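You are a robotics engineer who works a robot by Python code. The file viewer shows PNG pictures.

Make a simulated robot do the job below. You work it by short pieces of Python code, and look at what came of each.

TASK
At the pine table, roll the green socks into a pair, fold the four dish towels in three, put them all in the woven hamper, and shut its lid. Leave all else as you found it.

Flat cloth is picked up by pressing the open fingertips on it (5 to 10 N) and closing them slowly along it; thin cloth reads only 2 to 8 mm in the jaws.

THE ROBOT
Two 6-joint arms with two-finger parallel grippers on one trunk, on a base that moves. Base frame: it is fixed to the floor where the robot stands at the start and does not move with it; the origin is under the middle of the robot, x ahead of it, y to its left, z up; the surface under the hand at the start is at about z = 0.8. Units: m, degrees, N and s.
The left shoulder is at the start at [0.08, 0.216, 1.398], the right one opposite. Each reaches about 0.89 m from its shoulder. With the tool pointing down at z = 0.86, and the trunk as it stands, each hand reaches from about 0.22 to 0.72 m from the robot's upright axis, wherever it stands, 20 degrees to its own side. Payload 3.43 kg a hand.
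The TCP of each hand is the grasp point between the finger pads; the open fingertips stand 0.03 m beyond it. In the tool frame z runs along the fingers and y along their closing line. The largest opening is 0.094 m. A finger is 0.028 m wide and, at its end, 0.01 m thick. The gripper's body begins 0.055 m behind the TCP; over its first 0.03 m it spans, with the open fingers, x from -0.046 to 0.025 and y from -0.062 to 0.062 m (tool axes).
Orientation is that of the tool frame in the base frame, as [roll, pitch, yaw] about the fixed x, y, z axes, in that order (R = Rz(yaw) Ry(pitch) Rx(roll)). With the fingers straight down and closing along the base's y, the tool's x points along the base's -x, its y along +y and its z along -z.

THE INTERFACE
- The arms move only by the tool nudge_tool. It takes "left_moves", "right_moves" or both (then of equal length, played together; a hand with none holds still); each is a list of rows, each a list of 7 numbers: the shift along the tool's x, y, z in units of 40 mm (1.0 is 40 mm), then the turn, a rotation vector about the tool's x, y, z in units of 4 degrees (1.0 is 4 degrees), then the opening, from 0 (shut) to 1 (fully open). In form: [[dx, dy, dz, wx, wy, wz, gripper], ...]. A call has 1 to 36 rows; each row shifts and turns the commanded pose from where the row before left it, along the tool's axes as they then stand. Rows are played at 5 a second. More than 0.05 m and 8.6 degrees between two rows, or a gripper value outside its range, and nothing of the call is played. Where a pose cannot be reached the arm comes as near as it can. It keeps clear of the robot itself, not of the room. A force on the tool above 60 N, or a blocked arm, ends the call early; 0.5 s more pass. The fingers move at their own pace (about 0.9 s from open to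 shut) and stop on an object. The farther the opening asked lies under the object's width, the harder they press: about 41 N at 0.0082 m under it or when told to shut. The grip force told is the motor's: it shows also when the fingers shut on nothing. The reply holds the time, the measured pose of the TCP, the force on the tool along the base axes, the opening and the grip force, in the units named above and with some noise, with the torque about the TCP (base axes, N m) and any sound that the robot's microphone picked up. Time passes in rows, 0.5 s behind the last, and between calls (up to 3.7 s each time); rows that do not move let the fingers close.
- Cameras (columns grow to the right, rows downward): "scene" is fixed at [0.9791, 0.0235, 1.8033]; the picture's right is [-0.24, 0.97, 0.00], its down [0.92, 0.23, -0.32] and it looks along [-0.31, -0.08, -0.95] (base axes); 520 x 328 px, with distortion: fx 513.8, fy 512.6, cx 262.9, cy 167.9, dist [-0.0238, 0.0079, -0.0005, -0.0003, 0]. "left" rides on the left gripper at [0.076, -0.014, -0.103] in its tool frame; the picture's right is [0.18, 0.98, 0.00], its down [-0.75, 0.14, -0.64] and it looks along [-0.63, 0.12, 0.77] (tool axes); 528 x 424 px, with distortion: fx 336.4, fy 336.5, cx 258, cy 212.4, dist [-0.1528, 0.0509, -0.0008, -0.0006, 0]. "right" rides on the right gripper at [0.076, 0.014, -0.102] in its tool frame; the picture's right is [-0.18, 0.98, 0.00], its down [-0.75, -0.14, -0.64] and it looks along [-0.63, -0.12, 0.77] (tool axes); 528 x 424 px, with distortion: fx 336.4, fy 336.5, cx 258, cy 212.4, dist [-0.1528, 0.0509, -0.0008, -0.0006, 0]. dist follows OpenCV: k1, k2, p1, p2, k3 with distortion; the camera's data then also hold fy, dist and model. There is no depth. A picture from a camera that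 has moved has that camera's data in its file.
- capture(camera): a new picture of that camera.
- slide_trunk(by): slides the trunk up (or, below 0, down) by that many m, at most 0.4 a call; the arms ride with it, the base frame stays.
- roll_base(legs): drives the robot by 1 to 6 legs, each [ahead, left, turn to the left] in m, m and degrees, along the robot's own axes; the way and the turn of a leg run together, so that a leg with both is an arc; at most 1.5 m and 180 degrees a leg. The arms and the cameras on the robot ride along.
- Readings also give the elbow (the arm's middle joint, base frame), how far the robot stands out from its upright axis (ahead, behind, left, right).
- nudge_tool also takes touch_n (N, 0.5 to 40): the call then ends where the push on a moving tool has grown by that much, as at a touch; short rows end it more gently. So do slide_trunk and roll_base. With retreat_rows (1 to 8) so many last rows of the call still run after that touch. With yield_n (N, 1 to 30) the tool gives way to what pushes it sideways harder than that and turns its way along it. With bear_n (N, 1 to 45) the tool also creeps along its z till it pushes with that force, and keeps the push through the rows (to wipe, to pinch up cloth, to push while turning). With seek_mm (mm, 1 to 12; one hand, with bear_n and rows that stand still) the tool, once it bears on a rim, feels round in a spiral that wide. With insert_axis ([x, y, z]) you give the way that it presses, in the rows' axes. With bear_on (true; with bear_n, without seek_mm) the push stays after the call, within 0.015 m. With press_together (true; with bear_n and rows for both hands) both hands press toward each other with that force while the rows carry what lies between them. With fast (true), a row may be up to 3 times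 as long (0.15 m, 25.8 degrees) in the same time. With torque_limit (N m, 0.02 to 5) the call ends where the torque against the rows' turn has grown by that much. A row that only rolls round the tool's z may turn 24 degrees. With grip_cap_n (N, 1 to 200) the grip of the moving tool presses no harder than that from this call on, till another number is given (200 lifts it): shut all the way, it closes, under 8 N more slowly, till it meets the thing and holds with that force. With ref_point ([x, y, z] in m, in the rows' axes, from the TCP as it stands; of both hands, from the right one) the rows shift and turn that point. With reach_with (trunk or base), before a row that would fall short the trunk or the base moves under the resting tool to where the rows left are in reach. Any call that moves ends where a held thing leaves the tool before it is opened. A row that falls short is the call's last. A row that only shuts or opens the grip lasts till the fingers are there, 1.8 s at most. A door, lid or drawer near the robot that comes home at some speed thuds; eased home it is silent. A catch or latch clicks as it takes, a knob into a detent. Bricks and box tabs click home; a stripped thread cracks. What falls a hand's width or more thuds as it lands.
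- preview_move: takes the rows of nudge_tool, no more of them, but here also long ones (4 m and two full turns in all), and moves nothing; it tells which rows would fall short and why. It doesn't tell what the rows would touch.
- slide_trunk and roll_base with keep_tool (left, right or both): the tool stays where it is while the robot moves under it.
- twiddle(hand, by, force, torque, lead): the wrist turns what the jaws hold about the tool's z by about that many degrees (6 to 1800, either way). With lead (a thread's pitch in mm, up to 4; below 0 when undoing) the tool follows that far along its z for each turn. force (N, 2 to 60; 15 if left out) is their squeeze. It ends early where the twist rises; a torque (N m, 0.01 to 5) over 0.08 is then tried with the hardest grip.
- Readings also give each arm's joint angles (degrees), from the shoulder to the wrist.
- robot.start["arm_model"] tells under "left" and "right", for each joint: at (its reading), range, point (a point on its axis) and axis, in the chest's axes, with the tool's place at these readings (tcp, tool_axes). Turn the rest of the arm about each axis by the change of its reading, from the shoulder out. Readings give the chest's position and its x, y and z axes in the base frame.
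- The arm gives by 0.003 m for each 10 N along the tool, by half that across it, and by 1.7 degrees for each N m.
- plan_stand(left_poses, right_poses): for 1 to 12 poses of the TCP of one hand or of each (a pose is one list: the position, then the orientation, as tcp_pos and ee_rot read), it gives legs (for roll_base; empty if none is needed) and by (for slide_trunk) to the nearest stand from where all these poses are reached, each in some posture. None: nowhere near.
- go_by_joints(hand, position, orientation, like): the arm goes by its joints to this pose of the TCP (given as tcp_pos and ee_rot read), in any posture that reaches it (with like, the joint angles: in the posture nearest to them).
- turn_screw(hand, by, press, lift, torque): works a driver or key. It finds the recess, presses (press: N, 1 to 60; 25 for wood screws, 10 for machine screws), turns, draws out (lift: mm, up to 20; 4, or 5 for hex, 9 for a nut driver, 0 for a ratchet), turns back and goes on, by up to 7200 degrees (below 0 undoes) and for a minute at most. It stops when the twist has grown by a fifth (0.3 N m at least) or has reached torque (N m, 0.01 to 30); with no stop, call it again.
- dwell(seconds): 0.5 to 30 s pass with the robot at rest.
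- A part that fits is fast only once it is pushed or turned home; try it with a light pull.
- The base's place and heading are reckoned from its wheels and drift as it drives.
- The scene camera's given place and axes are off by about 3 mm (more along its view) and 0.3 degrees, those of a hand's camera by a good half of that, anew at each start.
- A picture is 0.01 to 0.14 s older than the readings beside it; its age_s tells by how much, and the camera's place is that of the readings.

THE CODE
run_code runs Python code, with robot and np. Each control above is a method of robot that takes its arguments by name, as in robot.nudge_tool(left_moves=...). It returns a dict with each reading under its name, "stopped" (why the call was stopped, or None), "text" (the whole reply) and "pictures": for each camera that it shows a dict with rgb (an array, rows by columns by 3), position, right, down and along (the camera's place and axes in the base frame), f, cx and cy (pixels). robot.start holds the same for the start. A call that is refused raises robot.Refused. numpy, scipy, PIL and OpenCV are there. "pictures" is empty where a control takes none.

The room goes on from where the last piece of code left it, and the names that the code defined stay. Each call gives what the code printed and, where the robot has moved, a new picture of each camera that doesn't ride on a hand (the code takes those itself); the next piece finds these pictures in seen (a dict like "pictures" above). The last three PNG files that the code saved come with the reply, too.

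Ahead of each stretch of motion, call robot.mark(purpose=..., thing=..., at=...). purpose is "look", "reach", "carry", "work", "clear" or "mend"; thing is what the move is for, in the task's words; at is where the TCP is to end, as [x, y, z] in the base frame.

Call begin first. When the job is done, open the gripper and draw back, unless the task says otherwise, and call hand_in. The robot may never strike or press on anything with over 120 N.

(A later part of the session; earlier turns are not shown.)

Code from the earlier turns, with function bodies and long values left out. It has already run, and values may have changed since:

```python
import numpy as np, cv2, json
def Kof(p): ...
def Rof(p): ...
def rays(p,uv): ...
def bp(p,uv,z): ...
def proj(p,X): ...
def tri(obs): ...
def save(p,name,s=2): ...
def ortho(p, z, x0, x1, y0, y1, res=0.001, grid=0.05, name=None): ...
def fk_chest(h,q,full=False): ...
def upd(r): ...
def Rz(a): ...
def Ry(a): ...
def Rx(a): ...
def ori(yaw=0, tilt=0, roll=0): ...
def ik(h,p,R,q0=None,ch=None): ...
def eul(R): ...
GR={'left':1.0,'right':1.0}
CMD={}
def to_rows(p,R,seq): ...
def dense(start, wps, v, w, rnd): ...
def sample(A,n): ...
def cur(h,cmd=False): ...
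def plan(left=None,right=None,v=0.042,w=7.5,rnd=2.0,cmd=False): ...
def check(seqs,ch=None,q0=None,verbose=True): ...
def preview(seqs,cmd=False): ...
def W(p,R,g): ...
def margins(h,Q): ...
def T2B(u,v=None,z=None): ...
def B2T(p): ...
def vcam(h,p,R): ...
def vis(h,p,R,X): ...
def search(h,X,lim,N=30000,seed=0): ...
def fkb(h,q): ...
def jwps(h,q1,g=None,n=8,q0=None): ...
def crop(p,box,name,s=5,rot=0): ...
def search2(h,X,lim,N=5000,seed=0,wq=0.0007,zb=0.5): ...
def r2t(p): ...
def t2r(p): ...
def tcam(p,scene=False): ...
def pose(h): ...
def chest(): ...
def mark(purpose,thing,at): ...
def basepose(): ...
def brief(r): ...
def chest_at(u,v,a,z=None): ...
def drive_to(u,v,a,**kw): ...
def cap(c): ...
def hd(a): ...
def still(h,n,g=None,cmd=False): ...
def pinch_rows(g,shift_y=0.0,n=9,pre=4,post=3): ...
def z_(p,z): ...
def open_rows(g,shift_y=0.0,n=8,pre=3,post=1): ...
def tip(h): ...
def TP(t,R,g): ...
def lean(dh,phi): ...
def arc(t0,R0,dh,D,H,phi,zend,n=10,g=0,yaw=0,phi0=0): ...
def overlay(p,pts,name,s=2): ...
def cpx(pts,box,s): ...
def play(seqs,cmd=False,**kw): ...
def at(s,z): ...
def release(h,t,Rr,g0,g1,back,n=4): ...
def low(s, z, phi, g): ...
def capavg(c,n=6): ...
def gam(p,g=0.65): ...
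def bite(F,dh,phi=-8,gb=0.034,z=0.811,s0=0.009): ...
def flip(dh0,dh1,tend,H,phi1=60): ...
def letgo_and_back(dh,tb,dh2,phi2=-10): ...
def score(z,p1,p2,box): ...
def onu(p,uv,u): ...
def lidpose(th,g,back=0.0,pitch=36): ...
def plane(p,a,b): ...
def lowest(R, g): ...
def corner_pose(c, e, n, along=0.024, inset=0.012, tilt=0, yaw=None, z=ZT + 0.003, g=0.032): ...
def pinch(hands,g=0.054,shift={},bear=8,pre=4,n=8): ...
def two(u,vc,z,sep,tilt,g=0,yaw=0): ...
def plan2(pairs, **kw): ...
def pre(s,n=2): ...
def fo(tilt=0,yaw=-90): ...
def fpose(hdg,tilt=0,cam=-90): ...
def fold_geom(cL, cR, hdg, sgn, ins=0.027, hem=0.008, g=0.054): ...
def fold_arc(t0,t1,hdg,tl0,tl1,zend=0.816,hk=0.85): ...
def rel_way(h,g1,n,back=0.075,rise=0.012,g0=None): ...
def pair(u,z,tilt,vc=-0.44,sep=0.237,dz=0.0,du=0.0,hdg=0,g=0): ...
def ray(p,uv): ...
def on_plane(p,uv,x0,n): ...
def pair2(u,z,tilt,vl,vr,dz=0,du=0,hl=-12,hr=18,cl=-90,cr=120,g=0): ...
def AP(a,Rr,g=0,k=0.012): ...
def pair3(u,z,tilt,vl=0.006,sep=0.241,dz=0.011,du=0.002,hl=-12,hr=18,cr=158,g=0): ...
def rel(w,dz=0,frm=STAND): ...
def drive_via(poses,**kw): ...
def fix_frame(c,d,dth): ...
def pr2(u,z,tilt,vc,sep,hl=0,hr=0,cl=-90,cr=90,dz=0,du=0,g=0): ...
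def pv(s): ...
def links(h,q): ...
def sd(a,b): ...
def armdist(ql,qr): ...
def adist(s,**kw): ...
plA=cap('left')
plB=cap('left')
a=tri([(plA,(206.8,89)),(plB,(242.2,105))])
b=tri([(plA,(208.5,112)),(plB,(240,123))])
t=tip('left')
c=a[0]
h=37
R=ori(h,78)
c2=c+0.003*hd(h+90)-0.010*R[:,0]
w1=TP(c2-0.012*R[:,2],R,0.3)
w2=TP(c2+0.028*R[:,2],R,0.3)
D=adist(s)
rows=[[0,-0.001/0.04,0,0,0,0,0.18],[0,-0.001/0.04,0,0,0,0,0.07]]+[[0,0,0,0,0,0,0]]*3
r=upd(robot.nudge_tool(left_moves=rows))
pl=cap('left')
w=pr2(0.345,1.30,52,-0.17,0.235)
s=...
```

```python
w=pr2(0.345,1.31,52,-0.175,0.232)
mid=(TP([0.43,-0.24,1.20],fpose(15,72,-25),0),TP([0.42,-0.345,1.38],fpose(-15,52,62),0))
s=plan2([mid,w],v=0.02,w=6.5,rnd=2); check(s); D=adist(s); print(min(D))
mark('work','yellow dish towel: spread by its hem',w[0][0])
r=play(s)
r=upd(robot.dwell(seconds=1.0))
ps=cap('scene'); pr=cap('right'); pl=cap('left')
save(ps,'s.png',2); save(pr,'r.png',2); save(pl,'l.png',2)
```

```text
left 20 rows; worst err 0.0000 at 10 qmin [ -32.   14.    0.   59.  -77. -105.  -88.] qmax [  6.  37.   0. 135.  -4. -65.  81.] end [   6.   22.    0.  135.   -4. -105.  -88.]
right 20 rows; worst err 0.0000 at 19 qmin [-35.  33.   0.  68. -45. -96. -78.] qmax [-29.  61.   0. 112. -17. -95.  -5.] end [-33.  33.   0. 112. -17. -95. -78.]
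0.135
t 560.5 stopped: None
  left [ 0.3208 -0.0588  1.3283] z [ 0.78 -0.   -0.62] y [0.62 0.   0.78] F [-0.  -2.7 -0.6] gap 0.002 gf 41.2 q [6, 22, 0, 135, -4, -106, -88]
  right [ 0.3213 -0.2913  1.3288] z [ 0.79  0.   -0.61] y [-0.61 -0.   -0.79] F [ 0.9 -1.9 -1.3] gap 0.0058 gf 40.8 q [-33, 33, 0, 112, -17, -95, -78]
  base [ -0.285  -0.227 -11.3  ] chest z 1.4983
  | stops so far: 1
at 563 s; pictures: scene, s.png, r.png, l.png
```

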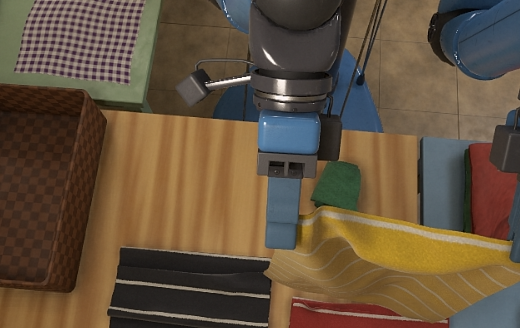

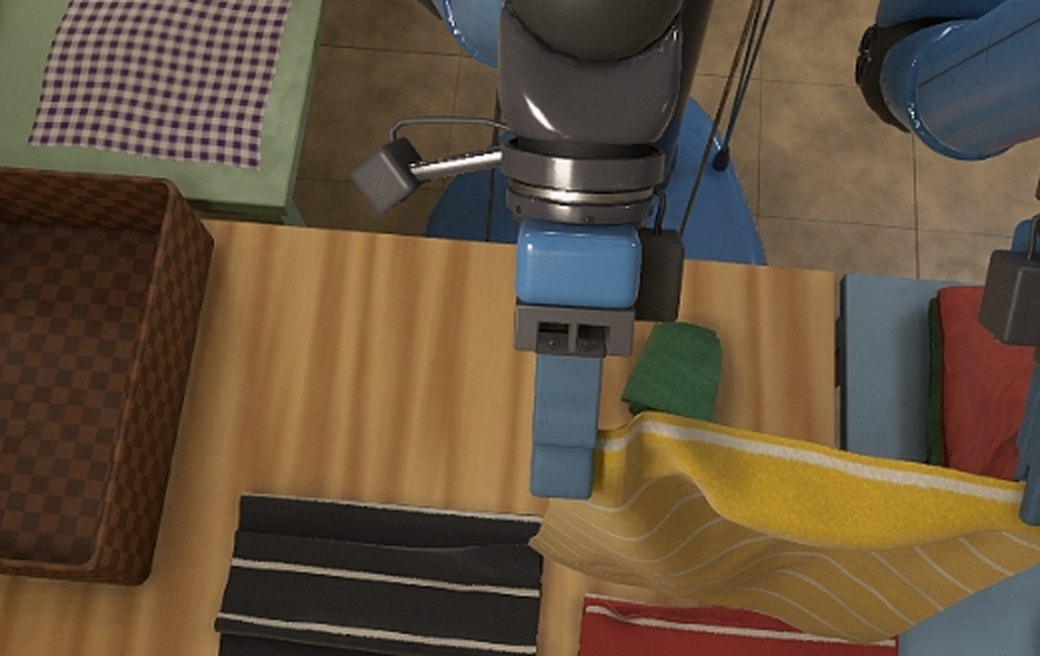

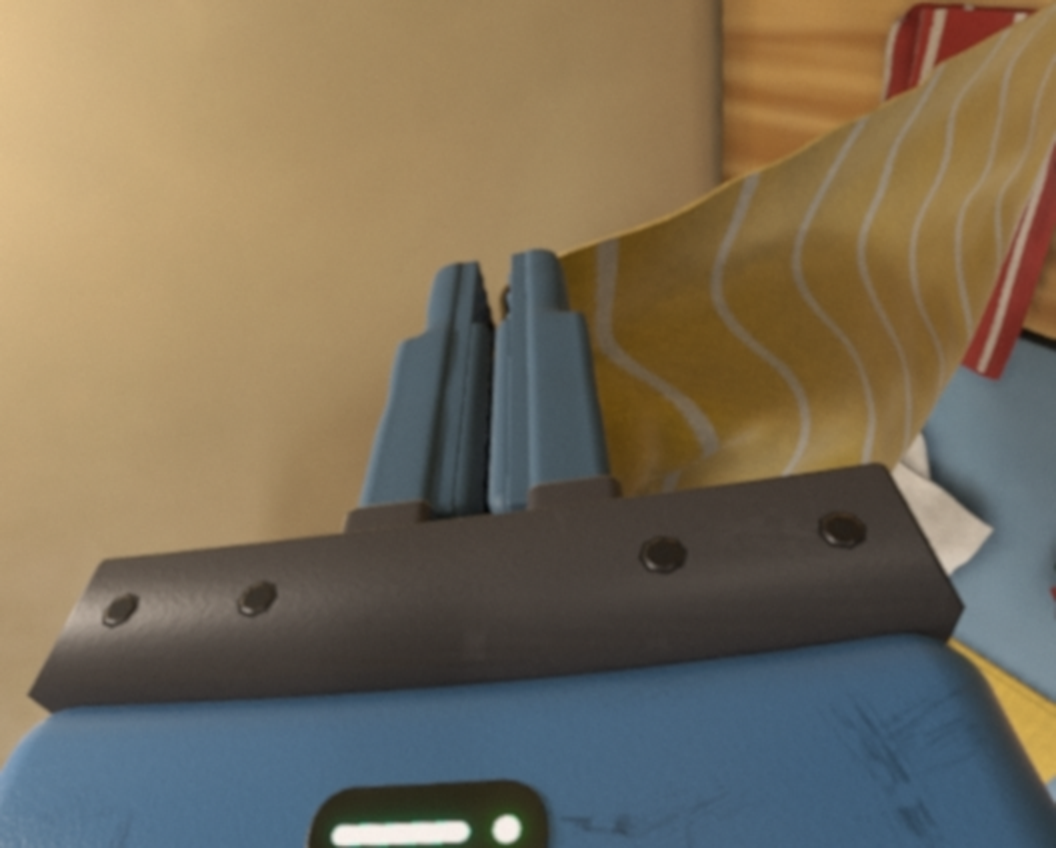

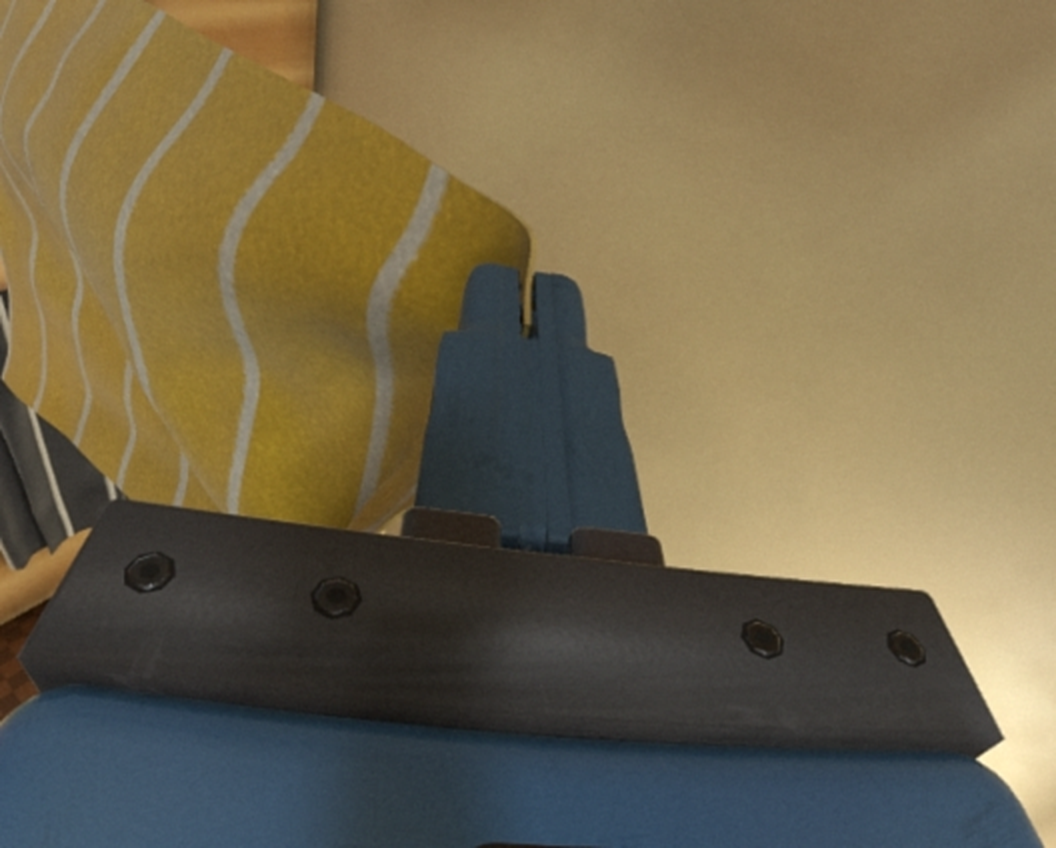

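```python
print(bp(ps,[(265,270),(300,287),(350,300),(400,312),(440,322)],0.885).round(3))
w=pr2(0.33,1.275,50,-0.122,0.255)
s=plan2([w],v=0.012,w=5,rnd=2); check(s)
mark('work','yellow dish towel: fold in three',w[0][0])
r=play(s)
r=upd(robot.dwell(seconds=1.5)); brief(r)
ps=cap('scene'); pr=cap('right'); pl=cap('left')
save(ps,'s.png',2); save(pr,'r.png',2); save(pl,'l.png',2)
```

```text
[[ 0.317 -0.302  0.885]
 [ 0.342 -0.238  0.885]
 [ 0.356 -0.15   0.885]
 [ 0.369 -0.063  0.885]
 [ 0.38   0.006  0.885]]
left 9 rows; worst err 0.0000 at 0 qmin [   7.   16.    0.  135.   -3. -105.  -93.] qmax [  18.   22.    0.  136.    5. -103.  -88.] end [  18.   16.    0.  136.    5. -103.  -93.]
right 9 rows; worst err 0.0000 at 0 qmin [-38.  31.   0. 110. -20. -95. -78.] qmax [-33.  33.   0. 112. -17. -93. -73.] end [-38.  31.   0. 110. -20. -93. -73.]
t 565.9 stopped: None
  left [0.307  0.0053 1.2951] z [ 0.77 -0.   -0.64] y [ 0.64 -0.    0.77] F [ 2.3 -3.9 -1.5] gap 0.002 gf 41.1 q [18, 16, 0, 136, 5, -103, -93]
  right [ 0.3073 -0.2493  1.2947] z [ 0.76  0.   -0.64] y [-0.64  0.   -0.76] F [ 0.5 -1.3 -0.7] gap 0.0058 gf 40.8 q [-38, 31, 0, 110, -20, -93, -73]
  base [ -0.285  -0.227 -11.3  ] chest z 1.4983
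  | stops so far: 1
t 567.6 stopped: None
  left [0.3073 0.0056 1.2947] z [ 0.77 -0.   -0.64] y [ 0.64 -0.    0.77] F [ 2.2 -3.8 -1.5] gap 0.002 gf 41.0 q [18, 16, 0, 136, 5, -103, -93]
  right [ 0.3073 -0.2496  1.2947] z [ 0.76  0.   -0.64] y [-0.64  0.   -0.76] F [ 0.5 -1.4 -0.7] gap 0.0058 gf 41.1 q [-38, 31, 0, 110, -20, -93, -73]
  base [ -0.285  -0.227 -11.3  ] chest z 1.4983
  | stops so far: 1
at 568 s; pictures: scene, s.png, r.png, l.png
```

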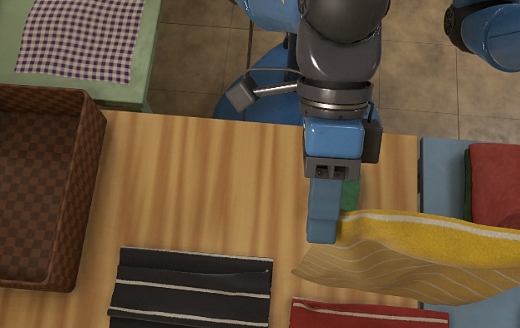

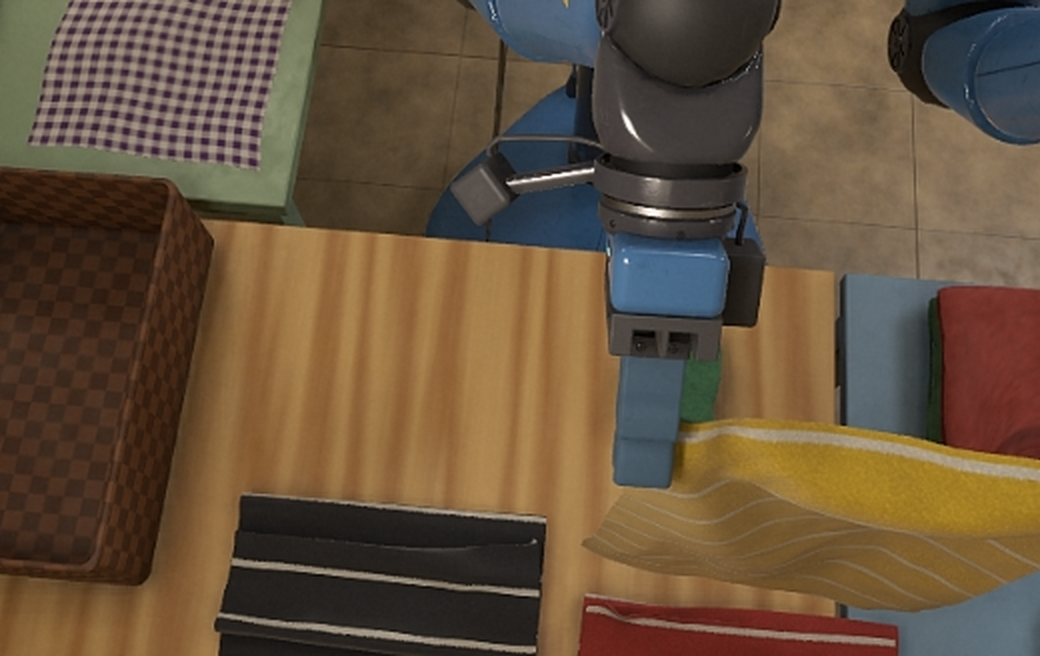

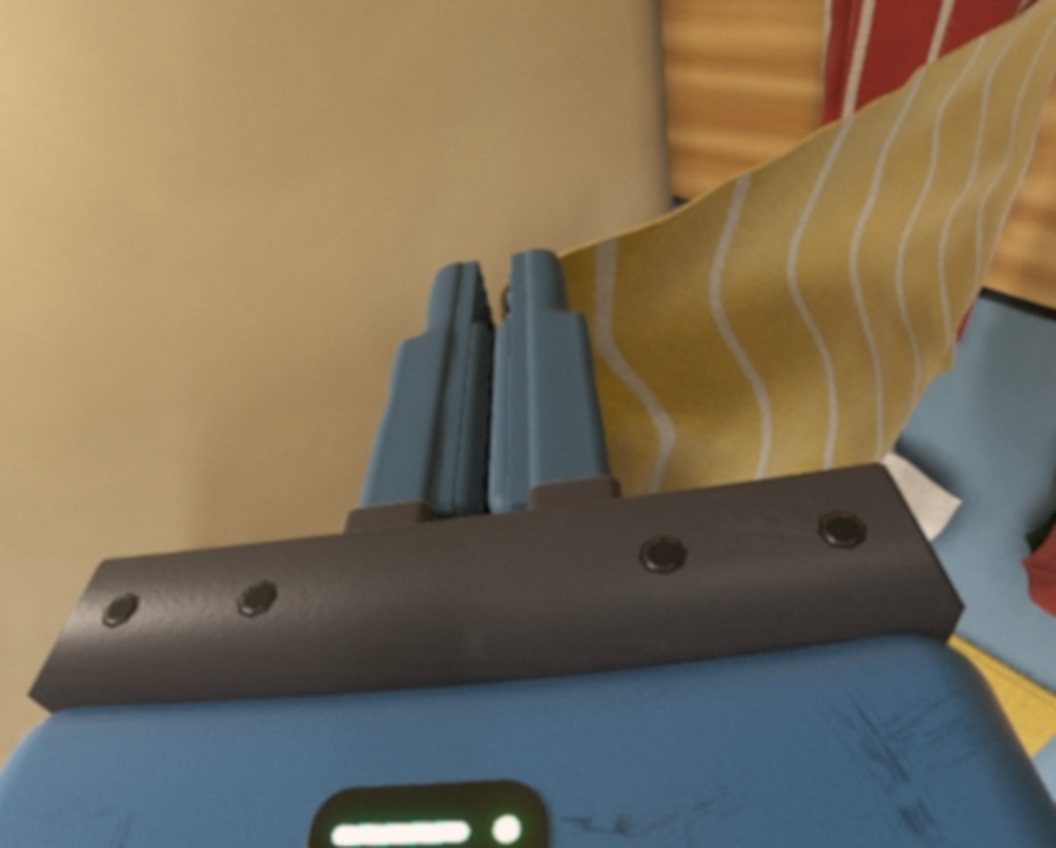

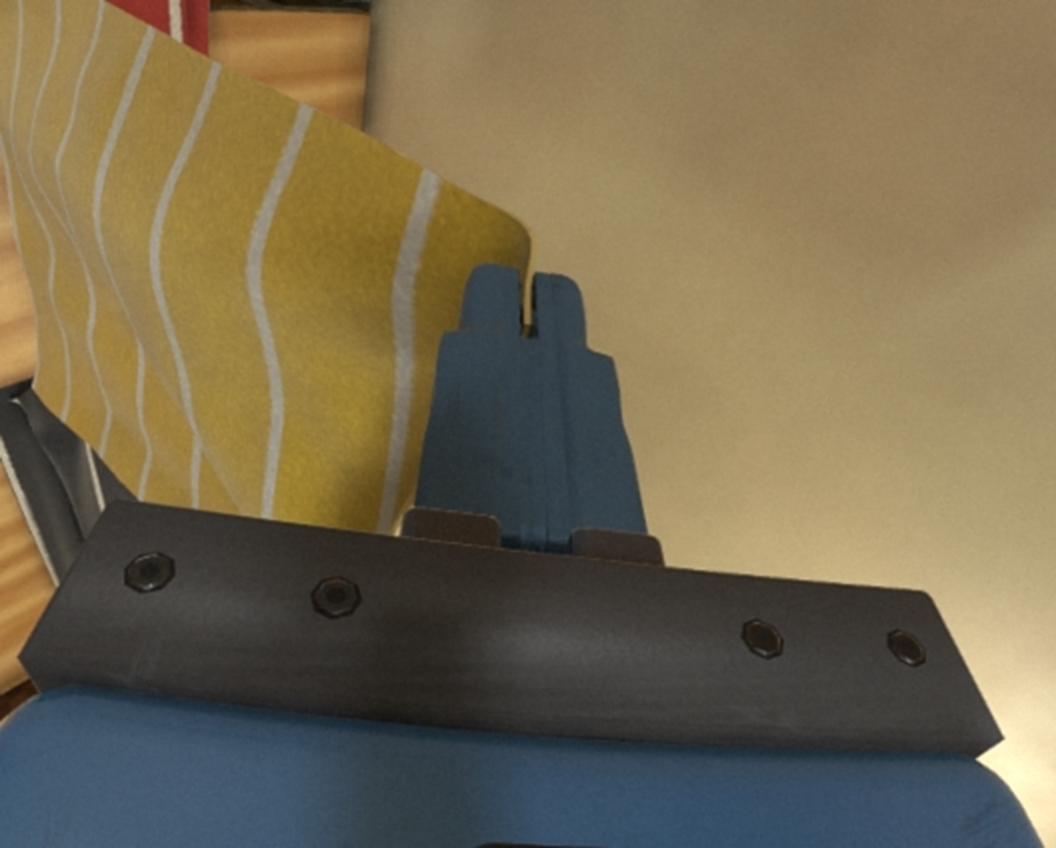

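```python
ps=cap('scene'); pr=cap('right'); pl=cap('left')
print(tri([(ps,(291,272)),(pl,(17,192))]))
print(tri([(ps,(459,305)),(pr,(476,185))]))
for z in (0.83,0.84,0.85): print(z,bp(ps,[(291,272),(310,283),(350,288),(400,296),(440,304),(459,305)],z).round(3).tolist())
crop(ps,(280,190,520,328),'s.png',4); crop(pl,(0,40,110,260),'l.png',4); crop(pr,(420,0,528,240),'r.png',4)
```

```text
(array([ 0.3154, -0.2557,  0.8753]), [0.0002993924055591738, 0.00029939240555913244])
(array([0.3507, 0.048 , 0.8421]), [0.008803349467289149, 0.00880334946728918])
0.83 [[0.31, -0.254, 0.83], [0.327, -0.217, 0.83], [0.33, -0.142, 0.83], [0.336, -0.05, 0.83], [0.345, 0.024, 0.83], [0.343, 0.059, 0.83]]
0.84 [[0.311, -0.254, 0.84], [0.328, -0.218, 0.84], [0.331, -0.144, 0.84], [0.337, -0.052, 0.84], [0.346, 0.021, 0.84], [0.344, 0.056, 0.84]]
0.85 [[0.312, -0.254, 0.85], [0.329, -0.219, 0.85], [0.332, -0.145, 0.85], [0.338, -0.055, 0.85], [0.346, 0.018, 0.85], [0.345, 0.052, 0.85]]
at 568 s; pictures: s.png, l.png, r.png
```

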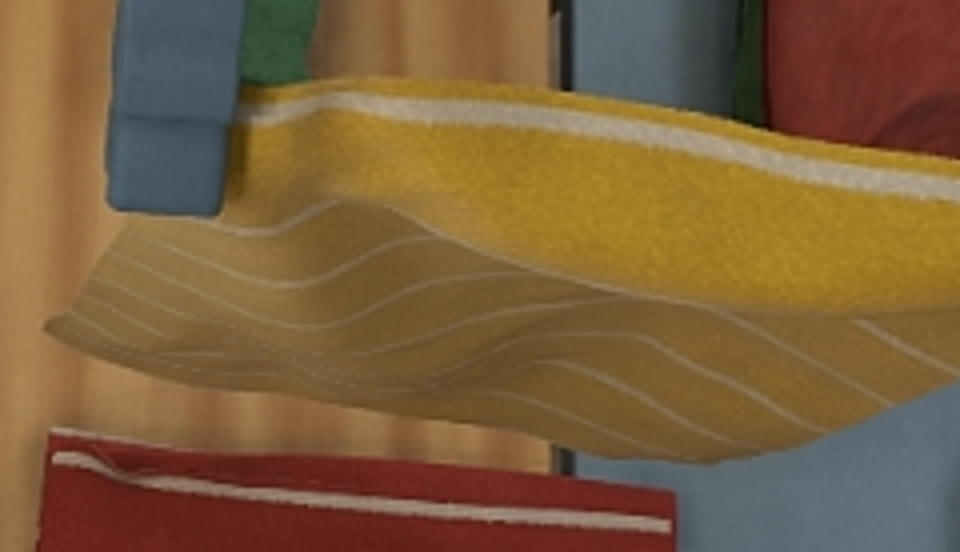

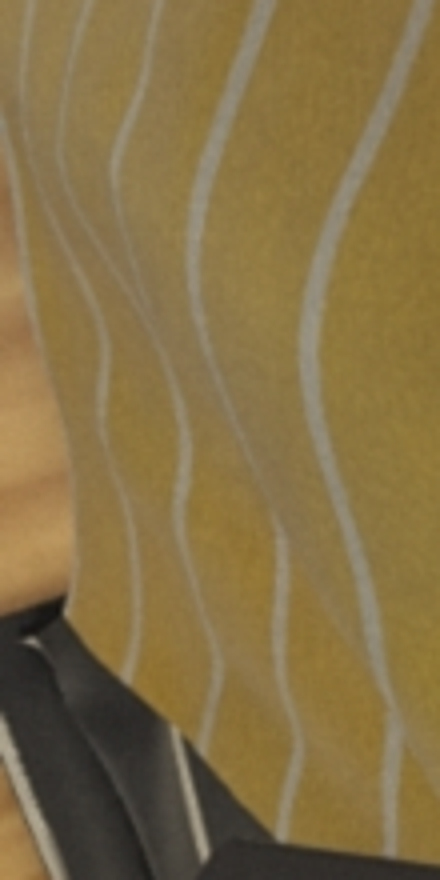

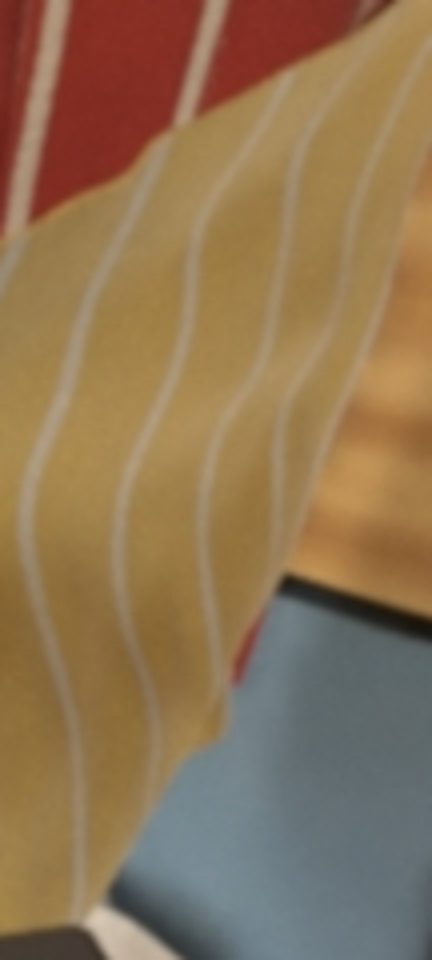

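```python
for x,y in [(440,304),(447,304.5),(452,305)]: print(tri([(ps,(x,y)),(pr,(476,185))]))
for px in [(215,86),(152,53),(107,32),(75,15),(50,3)]:
    print(px,np.round(on_plane(pl,px,np.array([0,0.017,0]),np.array([0,1.,0])),3),np.round(on_plane(pl,px,np.array([0.342,0,0]),np.array([1.,0,0])),3))
for px in [(304,120),(372,88),(424,59),(460,33),(491,18)]:
    print(px,np.round(on_plane(pr,px,np.array([0,-0.252,0]),np.array([0,1.,0])),3),np.round(on_plane(pr,px,np.array([0.32,0,0]),np.array([1.,0,0])),3))
print(tri([(pl,(33,208)),(ps,(299,262))]),tri([(pl,(52,226)),(ps,(302,257))]))
```

```text
(array([0.3473, 0.0097, 0.8808]), [0.002819222304980717, 0.0028192223049807834])
(array([0.3487, 0.024 , 0.8659]), [0.0012796011651951729, 0.0012796011651952585])
(array([0.3499, 0.0344, 0.855 ]), [0.0041930997133892076, 0.004193099713389231])
(215, 86) [0.351 0.017 1.225] [0.342 0.021 1.234]
(152, 53) [0.354 0.017 1.164] [0.342 0.023 1.18 ]
(107, 32) [0.354 0.017 1.108] [0.342 0.023 1.13 ]
(75, 15) [0.358 0.017 1.051] [0.342 0.024 1.085]
(50, 3) [0.359 0.017 1.001] [0.342 0.025 1.044]
(304, 120) [ 0.333 -0.252  1.242] [ 0.32  -0.26   1.254]
(372, 88) [ 0.327 -0.252  1.193] [ 0.32  -0.257  1.203]
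(424, 59) [ 0.326 -0.252  1.136] [ 0.32  -0.256  1.148]
(460, 33) [ 0.332 -0.252  1.069] [ 0.32  -0.26   1.098]
(491, 18) [ 0.328 -0.252  1.018] [ 0.32  -0.258  1.043]
(array([ 0.3107, -0.2445,  0.9416]), [0.004475891206560301, 0.004475891206560337]) (array([ 0.3122, -0.2424,  0.9941]), [0.006532309962182095, 0.006532309962182115])
at 568 s; pictures: none, as the robot has not moved
```

```python
print(bp(ps,[(312,200),(355,218),(360,172),(328,162)],0.82).round(3))
U=0.343; vc=-0.124
def yp(u,z,tilt=50,du=0.025,sep=0.256,g=0): return pr2(u,z,tilt,vc,sep,du=du,g=g)
s=plan2([yp(U,1.237)],v=0.01,w=5,rnd=1.5); check(s)
mark('work','yellow dish towel: fold in three',yp(U,1.237)[0][0])
r=play(s)
ps=cap('scene'); pl=cap('left'); pr=cap('right'); crop(ps,(280,190,520,328),'s.png',4); save(pl,'l.png',1); save(pr,'r.png',1)
```

```text
[[ 0.164 -0.222  0.82 ]
 [ 0.193 -0.136  0.82 ]
 [ 0.097 -0.129  0.82 ]
 [ 0.081 -0.194  0.82 ]]
left 7 rows; worst err 0.0000 at 6 qmin [  17.   12.    0.  132.    5. -102.  -93.] qmax [ 18.  16.   0. 136.   5. -94. -93.] end [ 17.  12.   0. 132.   5. -94. -93.]
right 7 rows; worst err 0.0000 at 0 qmin [-38.  31.   0. 100. -20. -93. -73.] qmax [-36.  31.   0. 109. -19. -84. -72.] end [-36.  31.   0. 100. -19. -84. -72.]
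t 569.5 stopped: None
  left [0.3199 0.0041 1.2556] z [ 0.77 -0.   -0.64] y [ 0.64 -0.    0.77] F [-0.3 -3.  -0.3] gap 0.002 gf 41.3 q [17, 12, 0, 132, 4, -94, -94]
  right [ 0.3449 -0.2519  1.2566] z [ 0.76 -0.   -0.64] y [-0.64 -0.   -0.76] F [-0.3  1.2 -1.1] gap 0.0058 gf 40.8 q [-36, 31, 0, 100, -19, -84, -72]
  base [ -0.285  -0.227 -11.3  ] chest z 1.4983
  | stops so far: 1
at 570 s; pictures: scene, s.png, l.png, r.png
```

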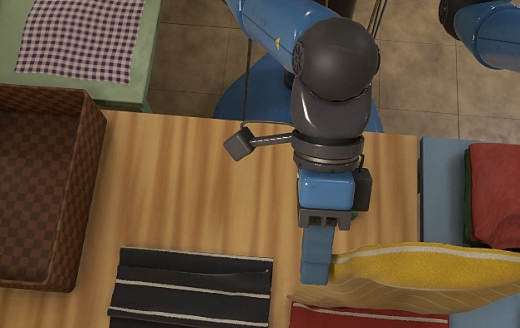

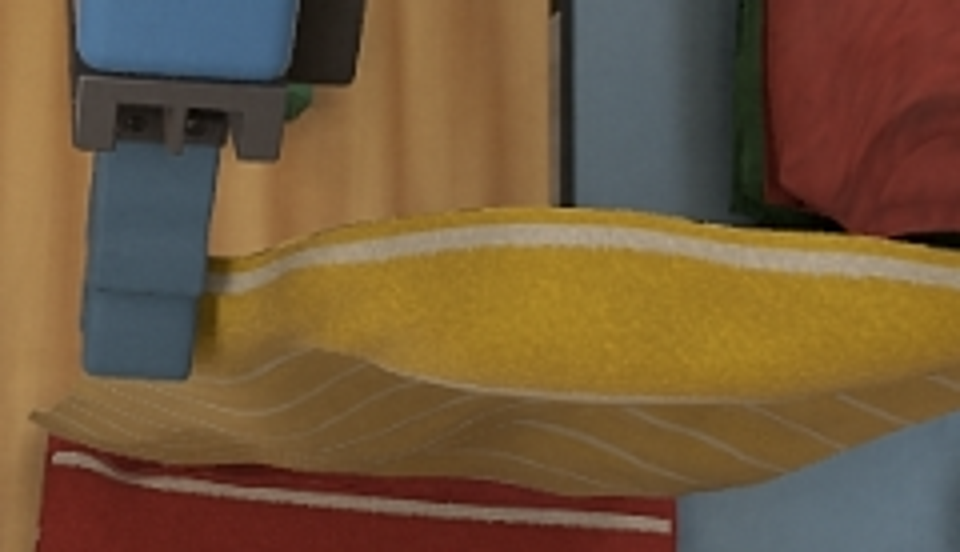

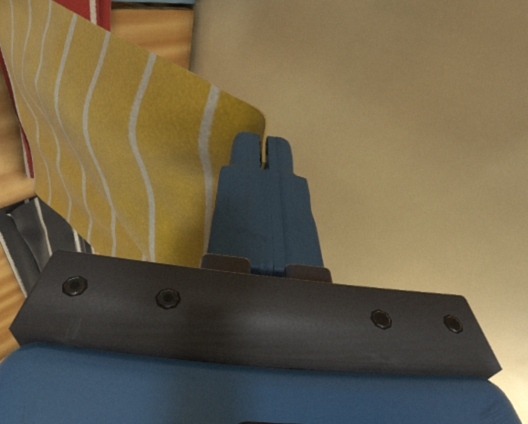

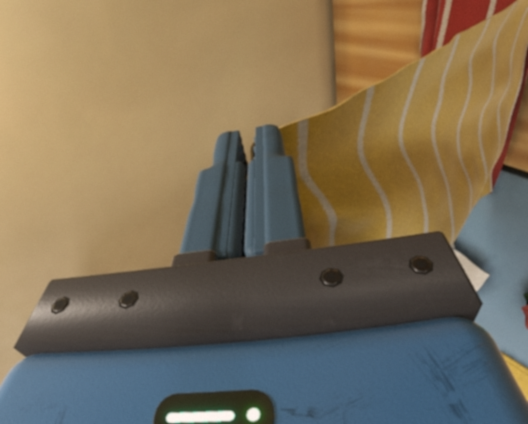

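```python
print(bp(ps,[(287.5,294),(310,302),(350,306),(400,311),(440,314)],0.835).round(3))
U=0.341
ws=[yp(U-0.016,1.226,sep=0.255),yp(U-0.021,1.207,sep=0.255),yp(U-0.150,1.073,sep=0.255)]
s=plan2(ws,v=0.017,w=5,rnd=1.2); check(s)
mark('work','yellow dish towel: fold in three',ws[-1][0][0])
r=play(s)
ps=cap('scene'); pl=cap('left'); pr=cap('right'); crop(ps,(260,150,520,328),'s.png',4); save(pl,'l.png',1); save(pr,'r.png',1)
```

```text
[[ 0.351 -0.257  0.835]
 [ 0.362 -0.215  0.835]
 [ 0.363 -0.142  0.835]
 [ 0.364 -0.051  0.835]
 [ 0.363  0.022  0.835]]
left 15 rows; worst err 0.0000 at 11 qmin [  17.  -27.    0.  133.    5.  -94. -102.] qmax [ 22.  11.   0. 137.  10. -59. -94.] end [  22.  -27.    0.  136.   10.  -59. -102.]
right 15 rows; worst err 0.0000 at 12 qmin [-46.   1.   0. 101. -28. -85. -71.] qmax [-36.  30.   0. 112. -19. -71. -56.] end [-46.   1.   0. 112. -28. -71. -56.]
left hand would fall short: row 14, 15 (row 14: the arm would meet the robot's body; short by 0.009 m and 0.0 degrees; no clear posture reaches the last pose from here; it does with the base 0.071 m ahead and 0.071 to the left; it does with the tool turned by [-2.0, 15.0, 0.0] degrees about the base axes; with reach_with the robot looks for a place from which the rows are in reach)
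Traceback (most recent call last):
  File "code205", line 6, in <module>
    r=play(s)
  File "code38", line 6, in play
    if 'every row is in reach' not in t and not kw.get('force'): print(t); raise RuntimeError('preview')
                                                                           ^^^^^^^^^^^^^^^^^^^^^^^^^^^^^
RuntimeError: preview
at 570 s; pictures: scene
```

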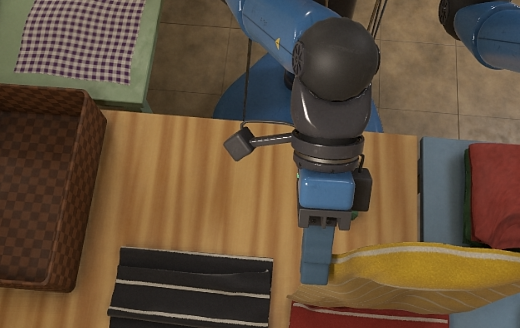

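```python
ok=None
for tl in (44,41,38,35):
    ws=[yp(U-0.016,1.226,sep=0.255),yp(U-0.021,1.207,sep=0.255),yp(U-0.150,1.074,tl,du=0.023,sep=0.255)]
    s=plan2(ws,v=0.017,w=5,rnd=1.2); check(s); t=pv(s); print(tl,t[:120])
    s2=plan2(ws+[yp(U-0.004,0.929,46)],v=0.025); print('   on:',pv(s2)[:120])
```

```text
left 15 rows; worst err 0.0000 at 12 qmin [  17.  -23.    0.  133.    5.  -94. -100.] qmax [ 21.  11.   0. 137.   7. -70. -94.] end [  21.  -23.    0.  137.    7.  -70. -100.]
right 15 rows; worst err 0.0000 at 2 qmin [-45.   4.   0. 101. -23. -85. -71.] qmax [-36.  30.   0. 112. -19. -78. -59.] end [-45.   4.   0. 112. -23. -78. -59.]
44 every row is in reach
   on: every row is in reach
left 15 rows; worst err 0.0000 at 2 qmin [ 17. -21.   0. 133.   5. -94. -99.] qmax [ 21.  11.   0. 137.   6. -75. -94.] end [ 21. -21.   0. 137.   6. -75. -99.]
right 15 rows; worst err 0.0000 at 2 qmin [-44.   5.   0. 101. -21. -85. -71.] qmax [-36.  30.   0. 112. -19. -81. -60.] end [-44.   5.   0. 112. -21. -81. -60.]
41 every row is in reach
   on: every row is in reach
left 15 rows; worst err 0.0000 at 2 qmin [ 17. -19.   0. 132.   5. -94. -98.] qmax [ 20.  11.   0. 137.   6. -80. -94.] end [ 20. -19.   0. 137.   6. -80. -98.]
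right 15 rows; worst err 0.0000 at 2 qmin [-44.   7.   0. 101. -20. -85. -71.] qmax [-36.  30.   0. 111. -19. -83. -62.] end [-44.   7.   0. 111. -19. -85. -62.]
38 every row is in reach
   on: every row is in reach
left 15 rows; worst err 0.0000 at 2 qmin [ 17. -17.   0. 132.   5. -94. -98.] qmax [ 20.  11.   0. 137.   5. -85. -94.] end [ 20. -17.   0. 137.   5. -85. -98.]
right 15 rows; worst err 0.0000 at 2 qmin [-43.   8.   0. 101. -20. -88. -71.] qmax [-36.  30.   0. 110. -17. -83. -63.] end [-43.   8.   0. 110. -17. -88. -63.]
35 every row is in reach
   on: every row is in reach
at 570 s; pictures: scene
```

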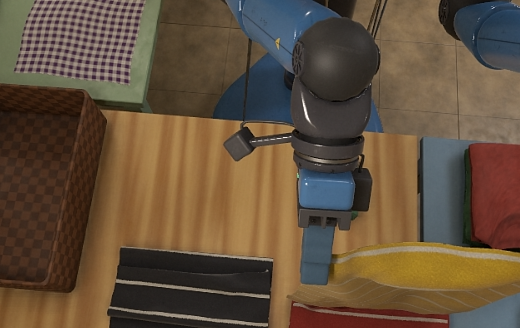

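```python
ws=[yp(U-0.016,1.226,sep=0.255),yp(U-0.021,1.207,49,sep=0.255),yp(U-0.152,1.072,40,du=0.023,sep=0.255)]
s=plan2(ws,v=0.017,w=5,rnd=1.2)
mark('work','yellow dish towel: fold in three',ws[-1][0][0])
r=play(s)
ps=cap('scene'); pl=cap('left'); pr=cap('right'); crop(ps,(260,150,520,328),'s.png',4); save(pl,'l.png',1); save(pr,'r.png',1)
```

```text
t 574.0 stopped: None
  left [0.168  0.0032 1.0957] z [ 0.64  0.01 -0.77] y [0.77 0.   0.64] F [ 2.3 -3.2  1.1] gap 0.002 gf 40.6 q [20, -21, 0, 137, 6, -76, -98]
  right [ 0.1926 -0.2519  1.0944] z [ 0.65  0.   -0.76] y [-0.76  0.   -0.65] F [ 1.9  0.  -0.8] gap 0.0058 gf 40.5 q [-44, 5, 0, 112, -21, -82, -60]
  base [ -0.285  -0.227 -11.3  ] chest z 1.4983
  | stops so far: 1
at 574 s; pictures: scene, s.png, l.png, r.png
```

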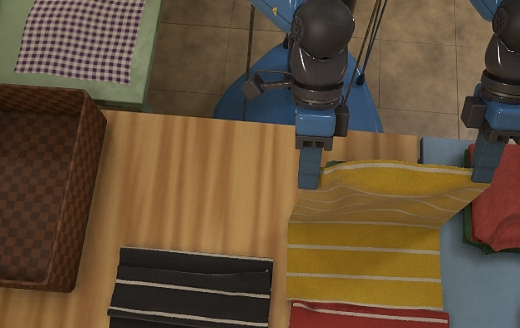

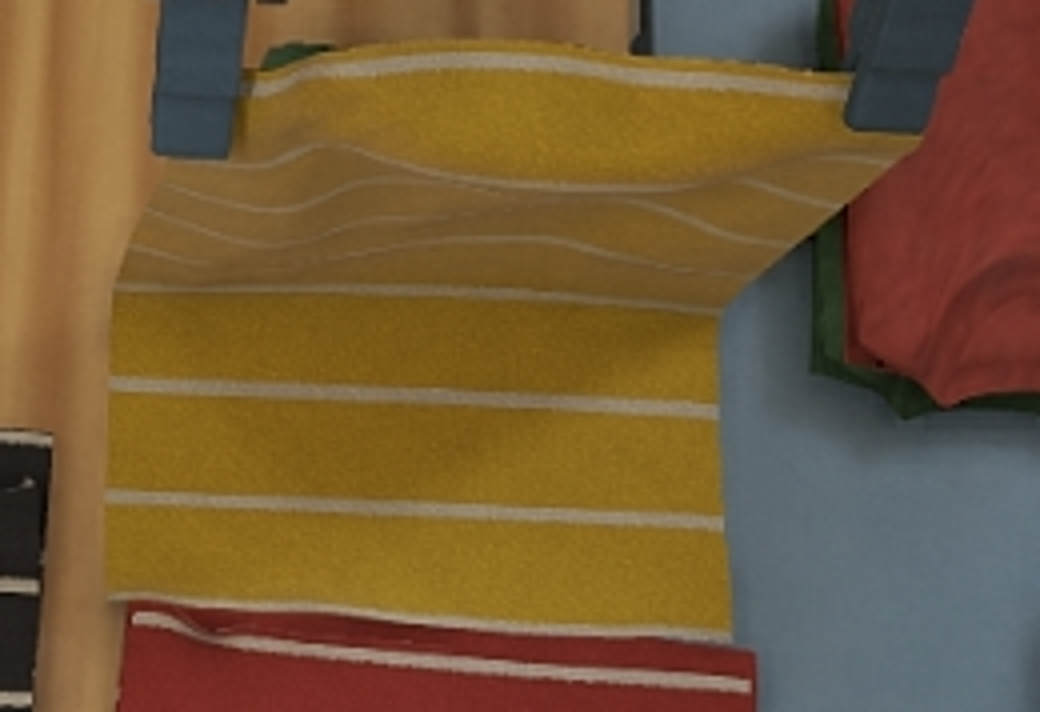

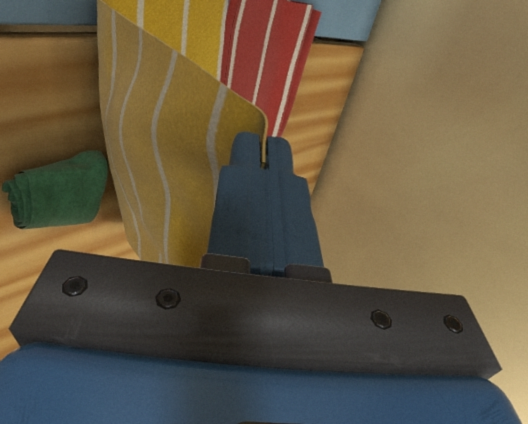

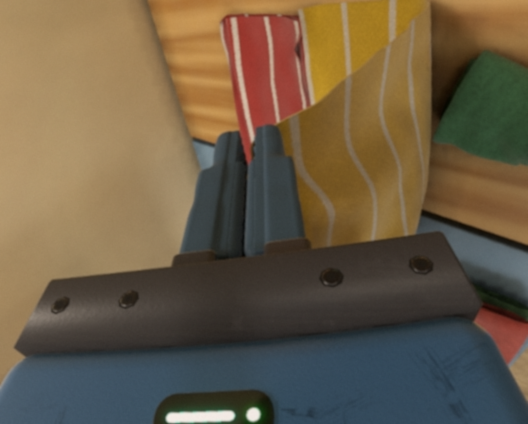

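```python
ps=capavg('scene') if 'capavg' in globals() else cap('scene')
o=ortho(ps,0.803,0.15,0.42,-0.32,0.08,res=0.0004,grid=0.05,name='s.png')
pl=cap('left'); pr=cap('right')
crop(pl,(160,0,300,110),'l.png',7); crop(pr,(250,0,390,120),'r.png',7)
```

```text
at 574 s; pictures: s.png, l.png, r.png
```

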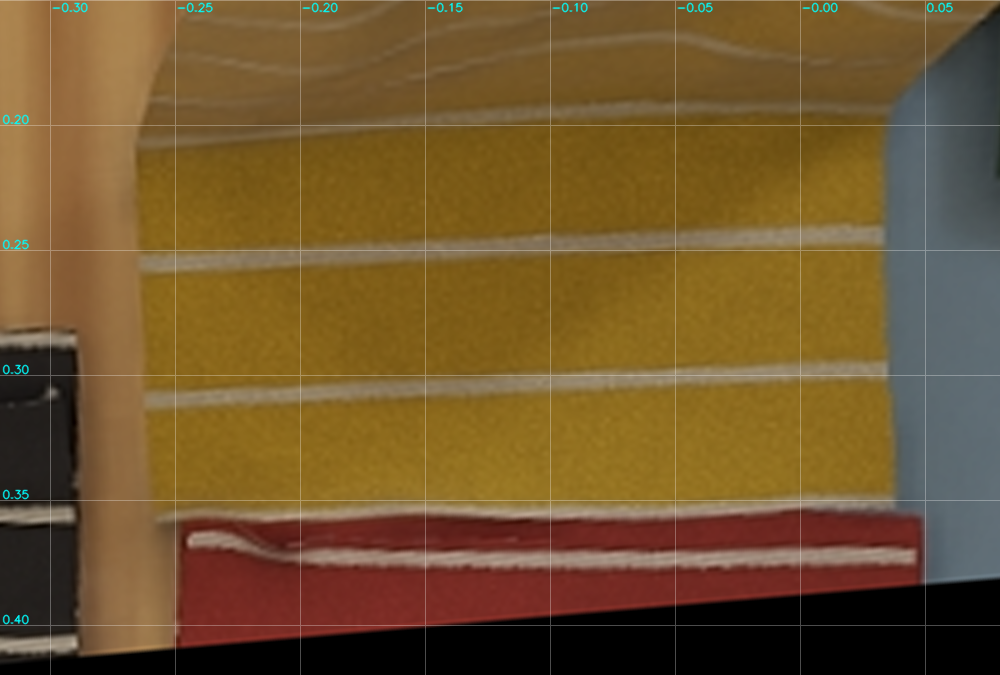

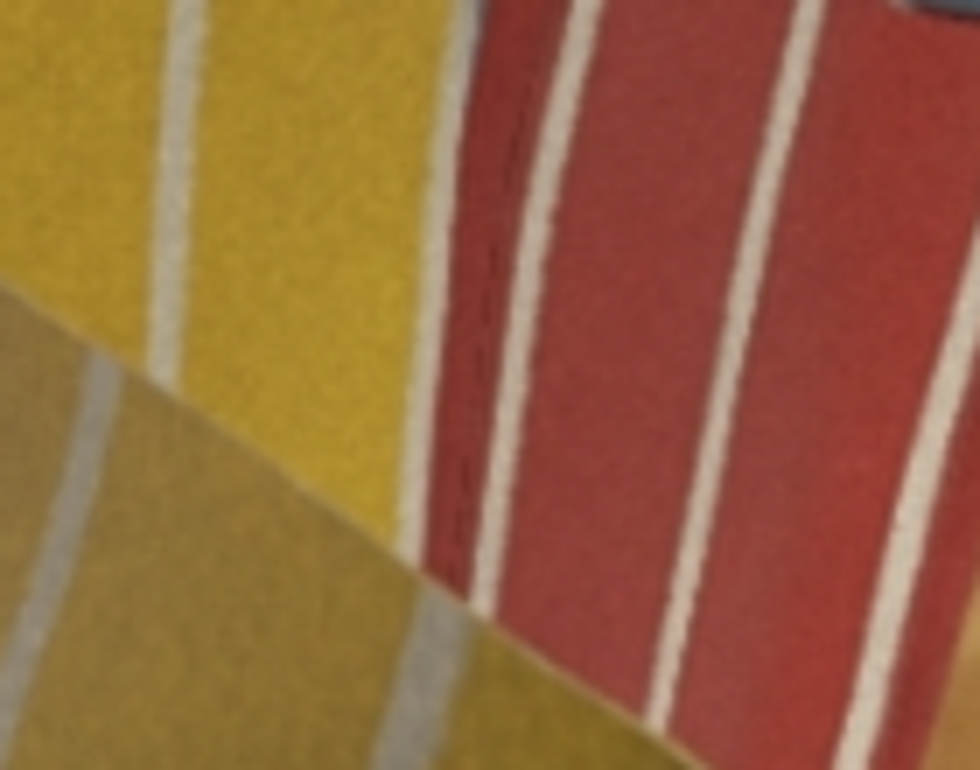

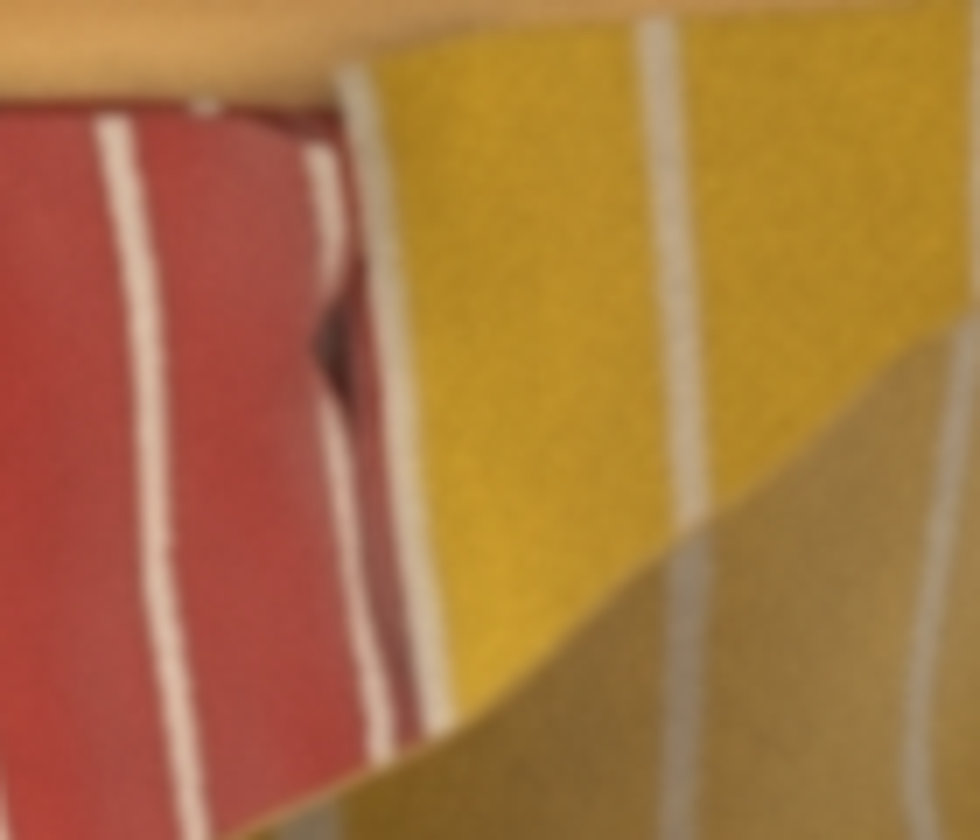

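```python
vc=-0.121
ws=[yp(U-0.008,0.926,46,du=0.027,sep=0.255)]
s=plan2(ws,v=0.018,w=5,rnd=1.2)
mark('work','yellow dish towel: fold in three',ws[-1][0][0])
r=play(s)
ps=cap('scene'); pl=cap('left'); pr=cap('right'); crop(ps,(260,150,520,328),'s.png',4); save(pl,'l.png',2); save(pr,'r.png',2)
```

```text
t 577.5 stopped: None
  left [0.3116 0.0058 0.9466] z [ 0.72 -0.   -0.7 ] y [ 0.7  -0.    0.72] F [-0.6 -1.8  0.5] gap 0.002 gf 40.7 q [18, -3, 0, 92, 7, -43, -100]
  right [ 0.3379 -0.2477  0.9468] z [ 0.71 -0.   -0.7 ] y [-0.7   0.   -0.71] F [ 0.8 -1.4 -0.9] gap 0.0058 gf 41.2 q [-36, 24, 0, 56, -28, -41, -50]
  base [ -0.285  -0.227 -11.3  ] chest z 1.4983
  | stops so far: 1
at 578 s; pictures: scene, s.png, l.png, r.png
```

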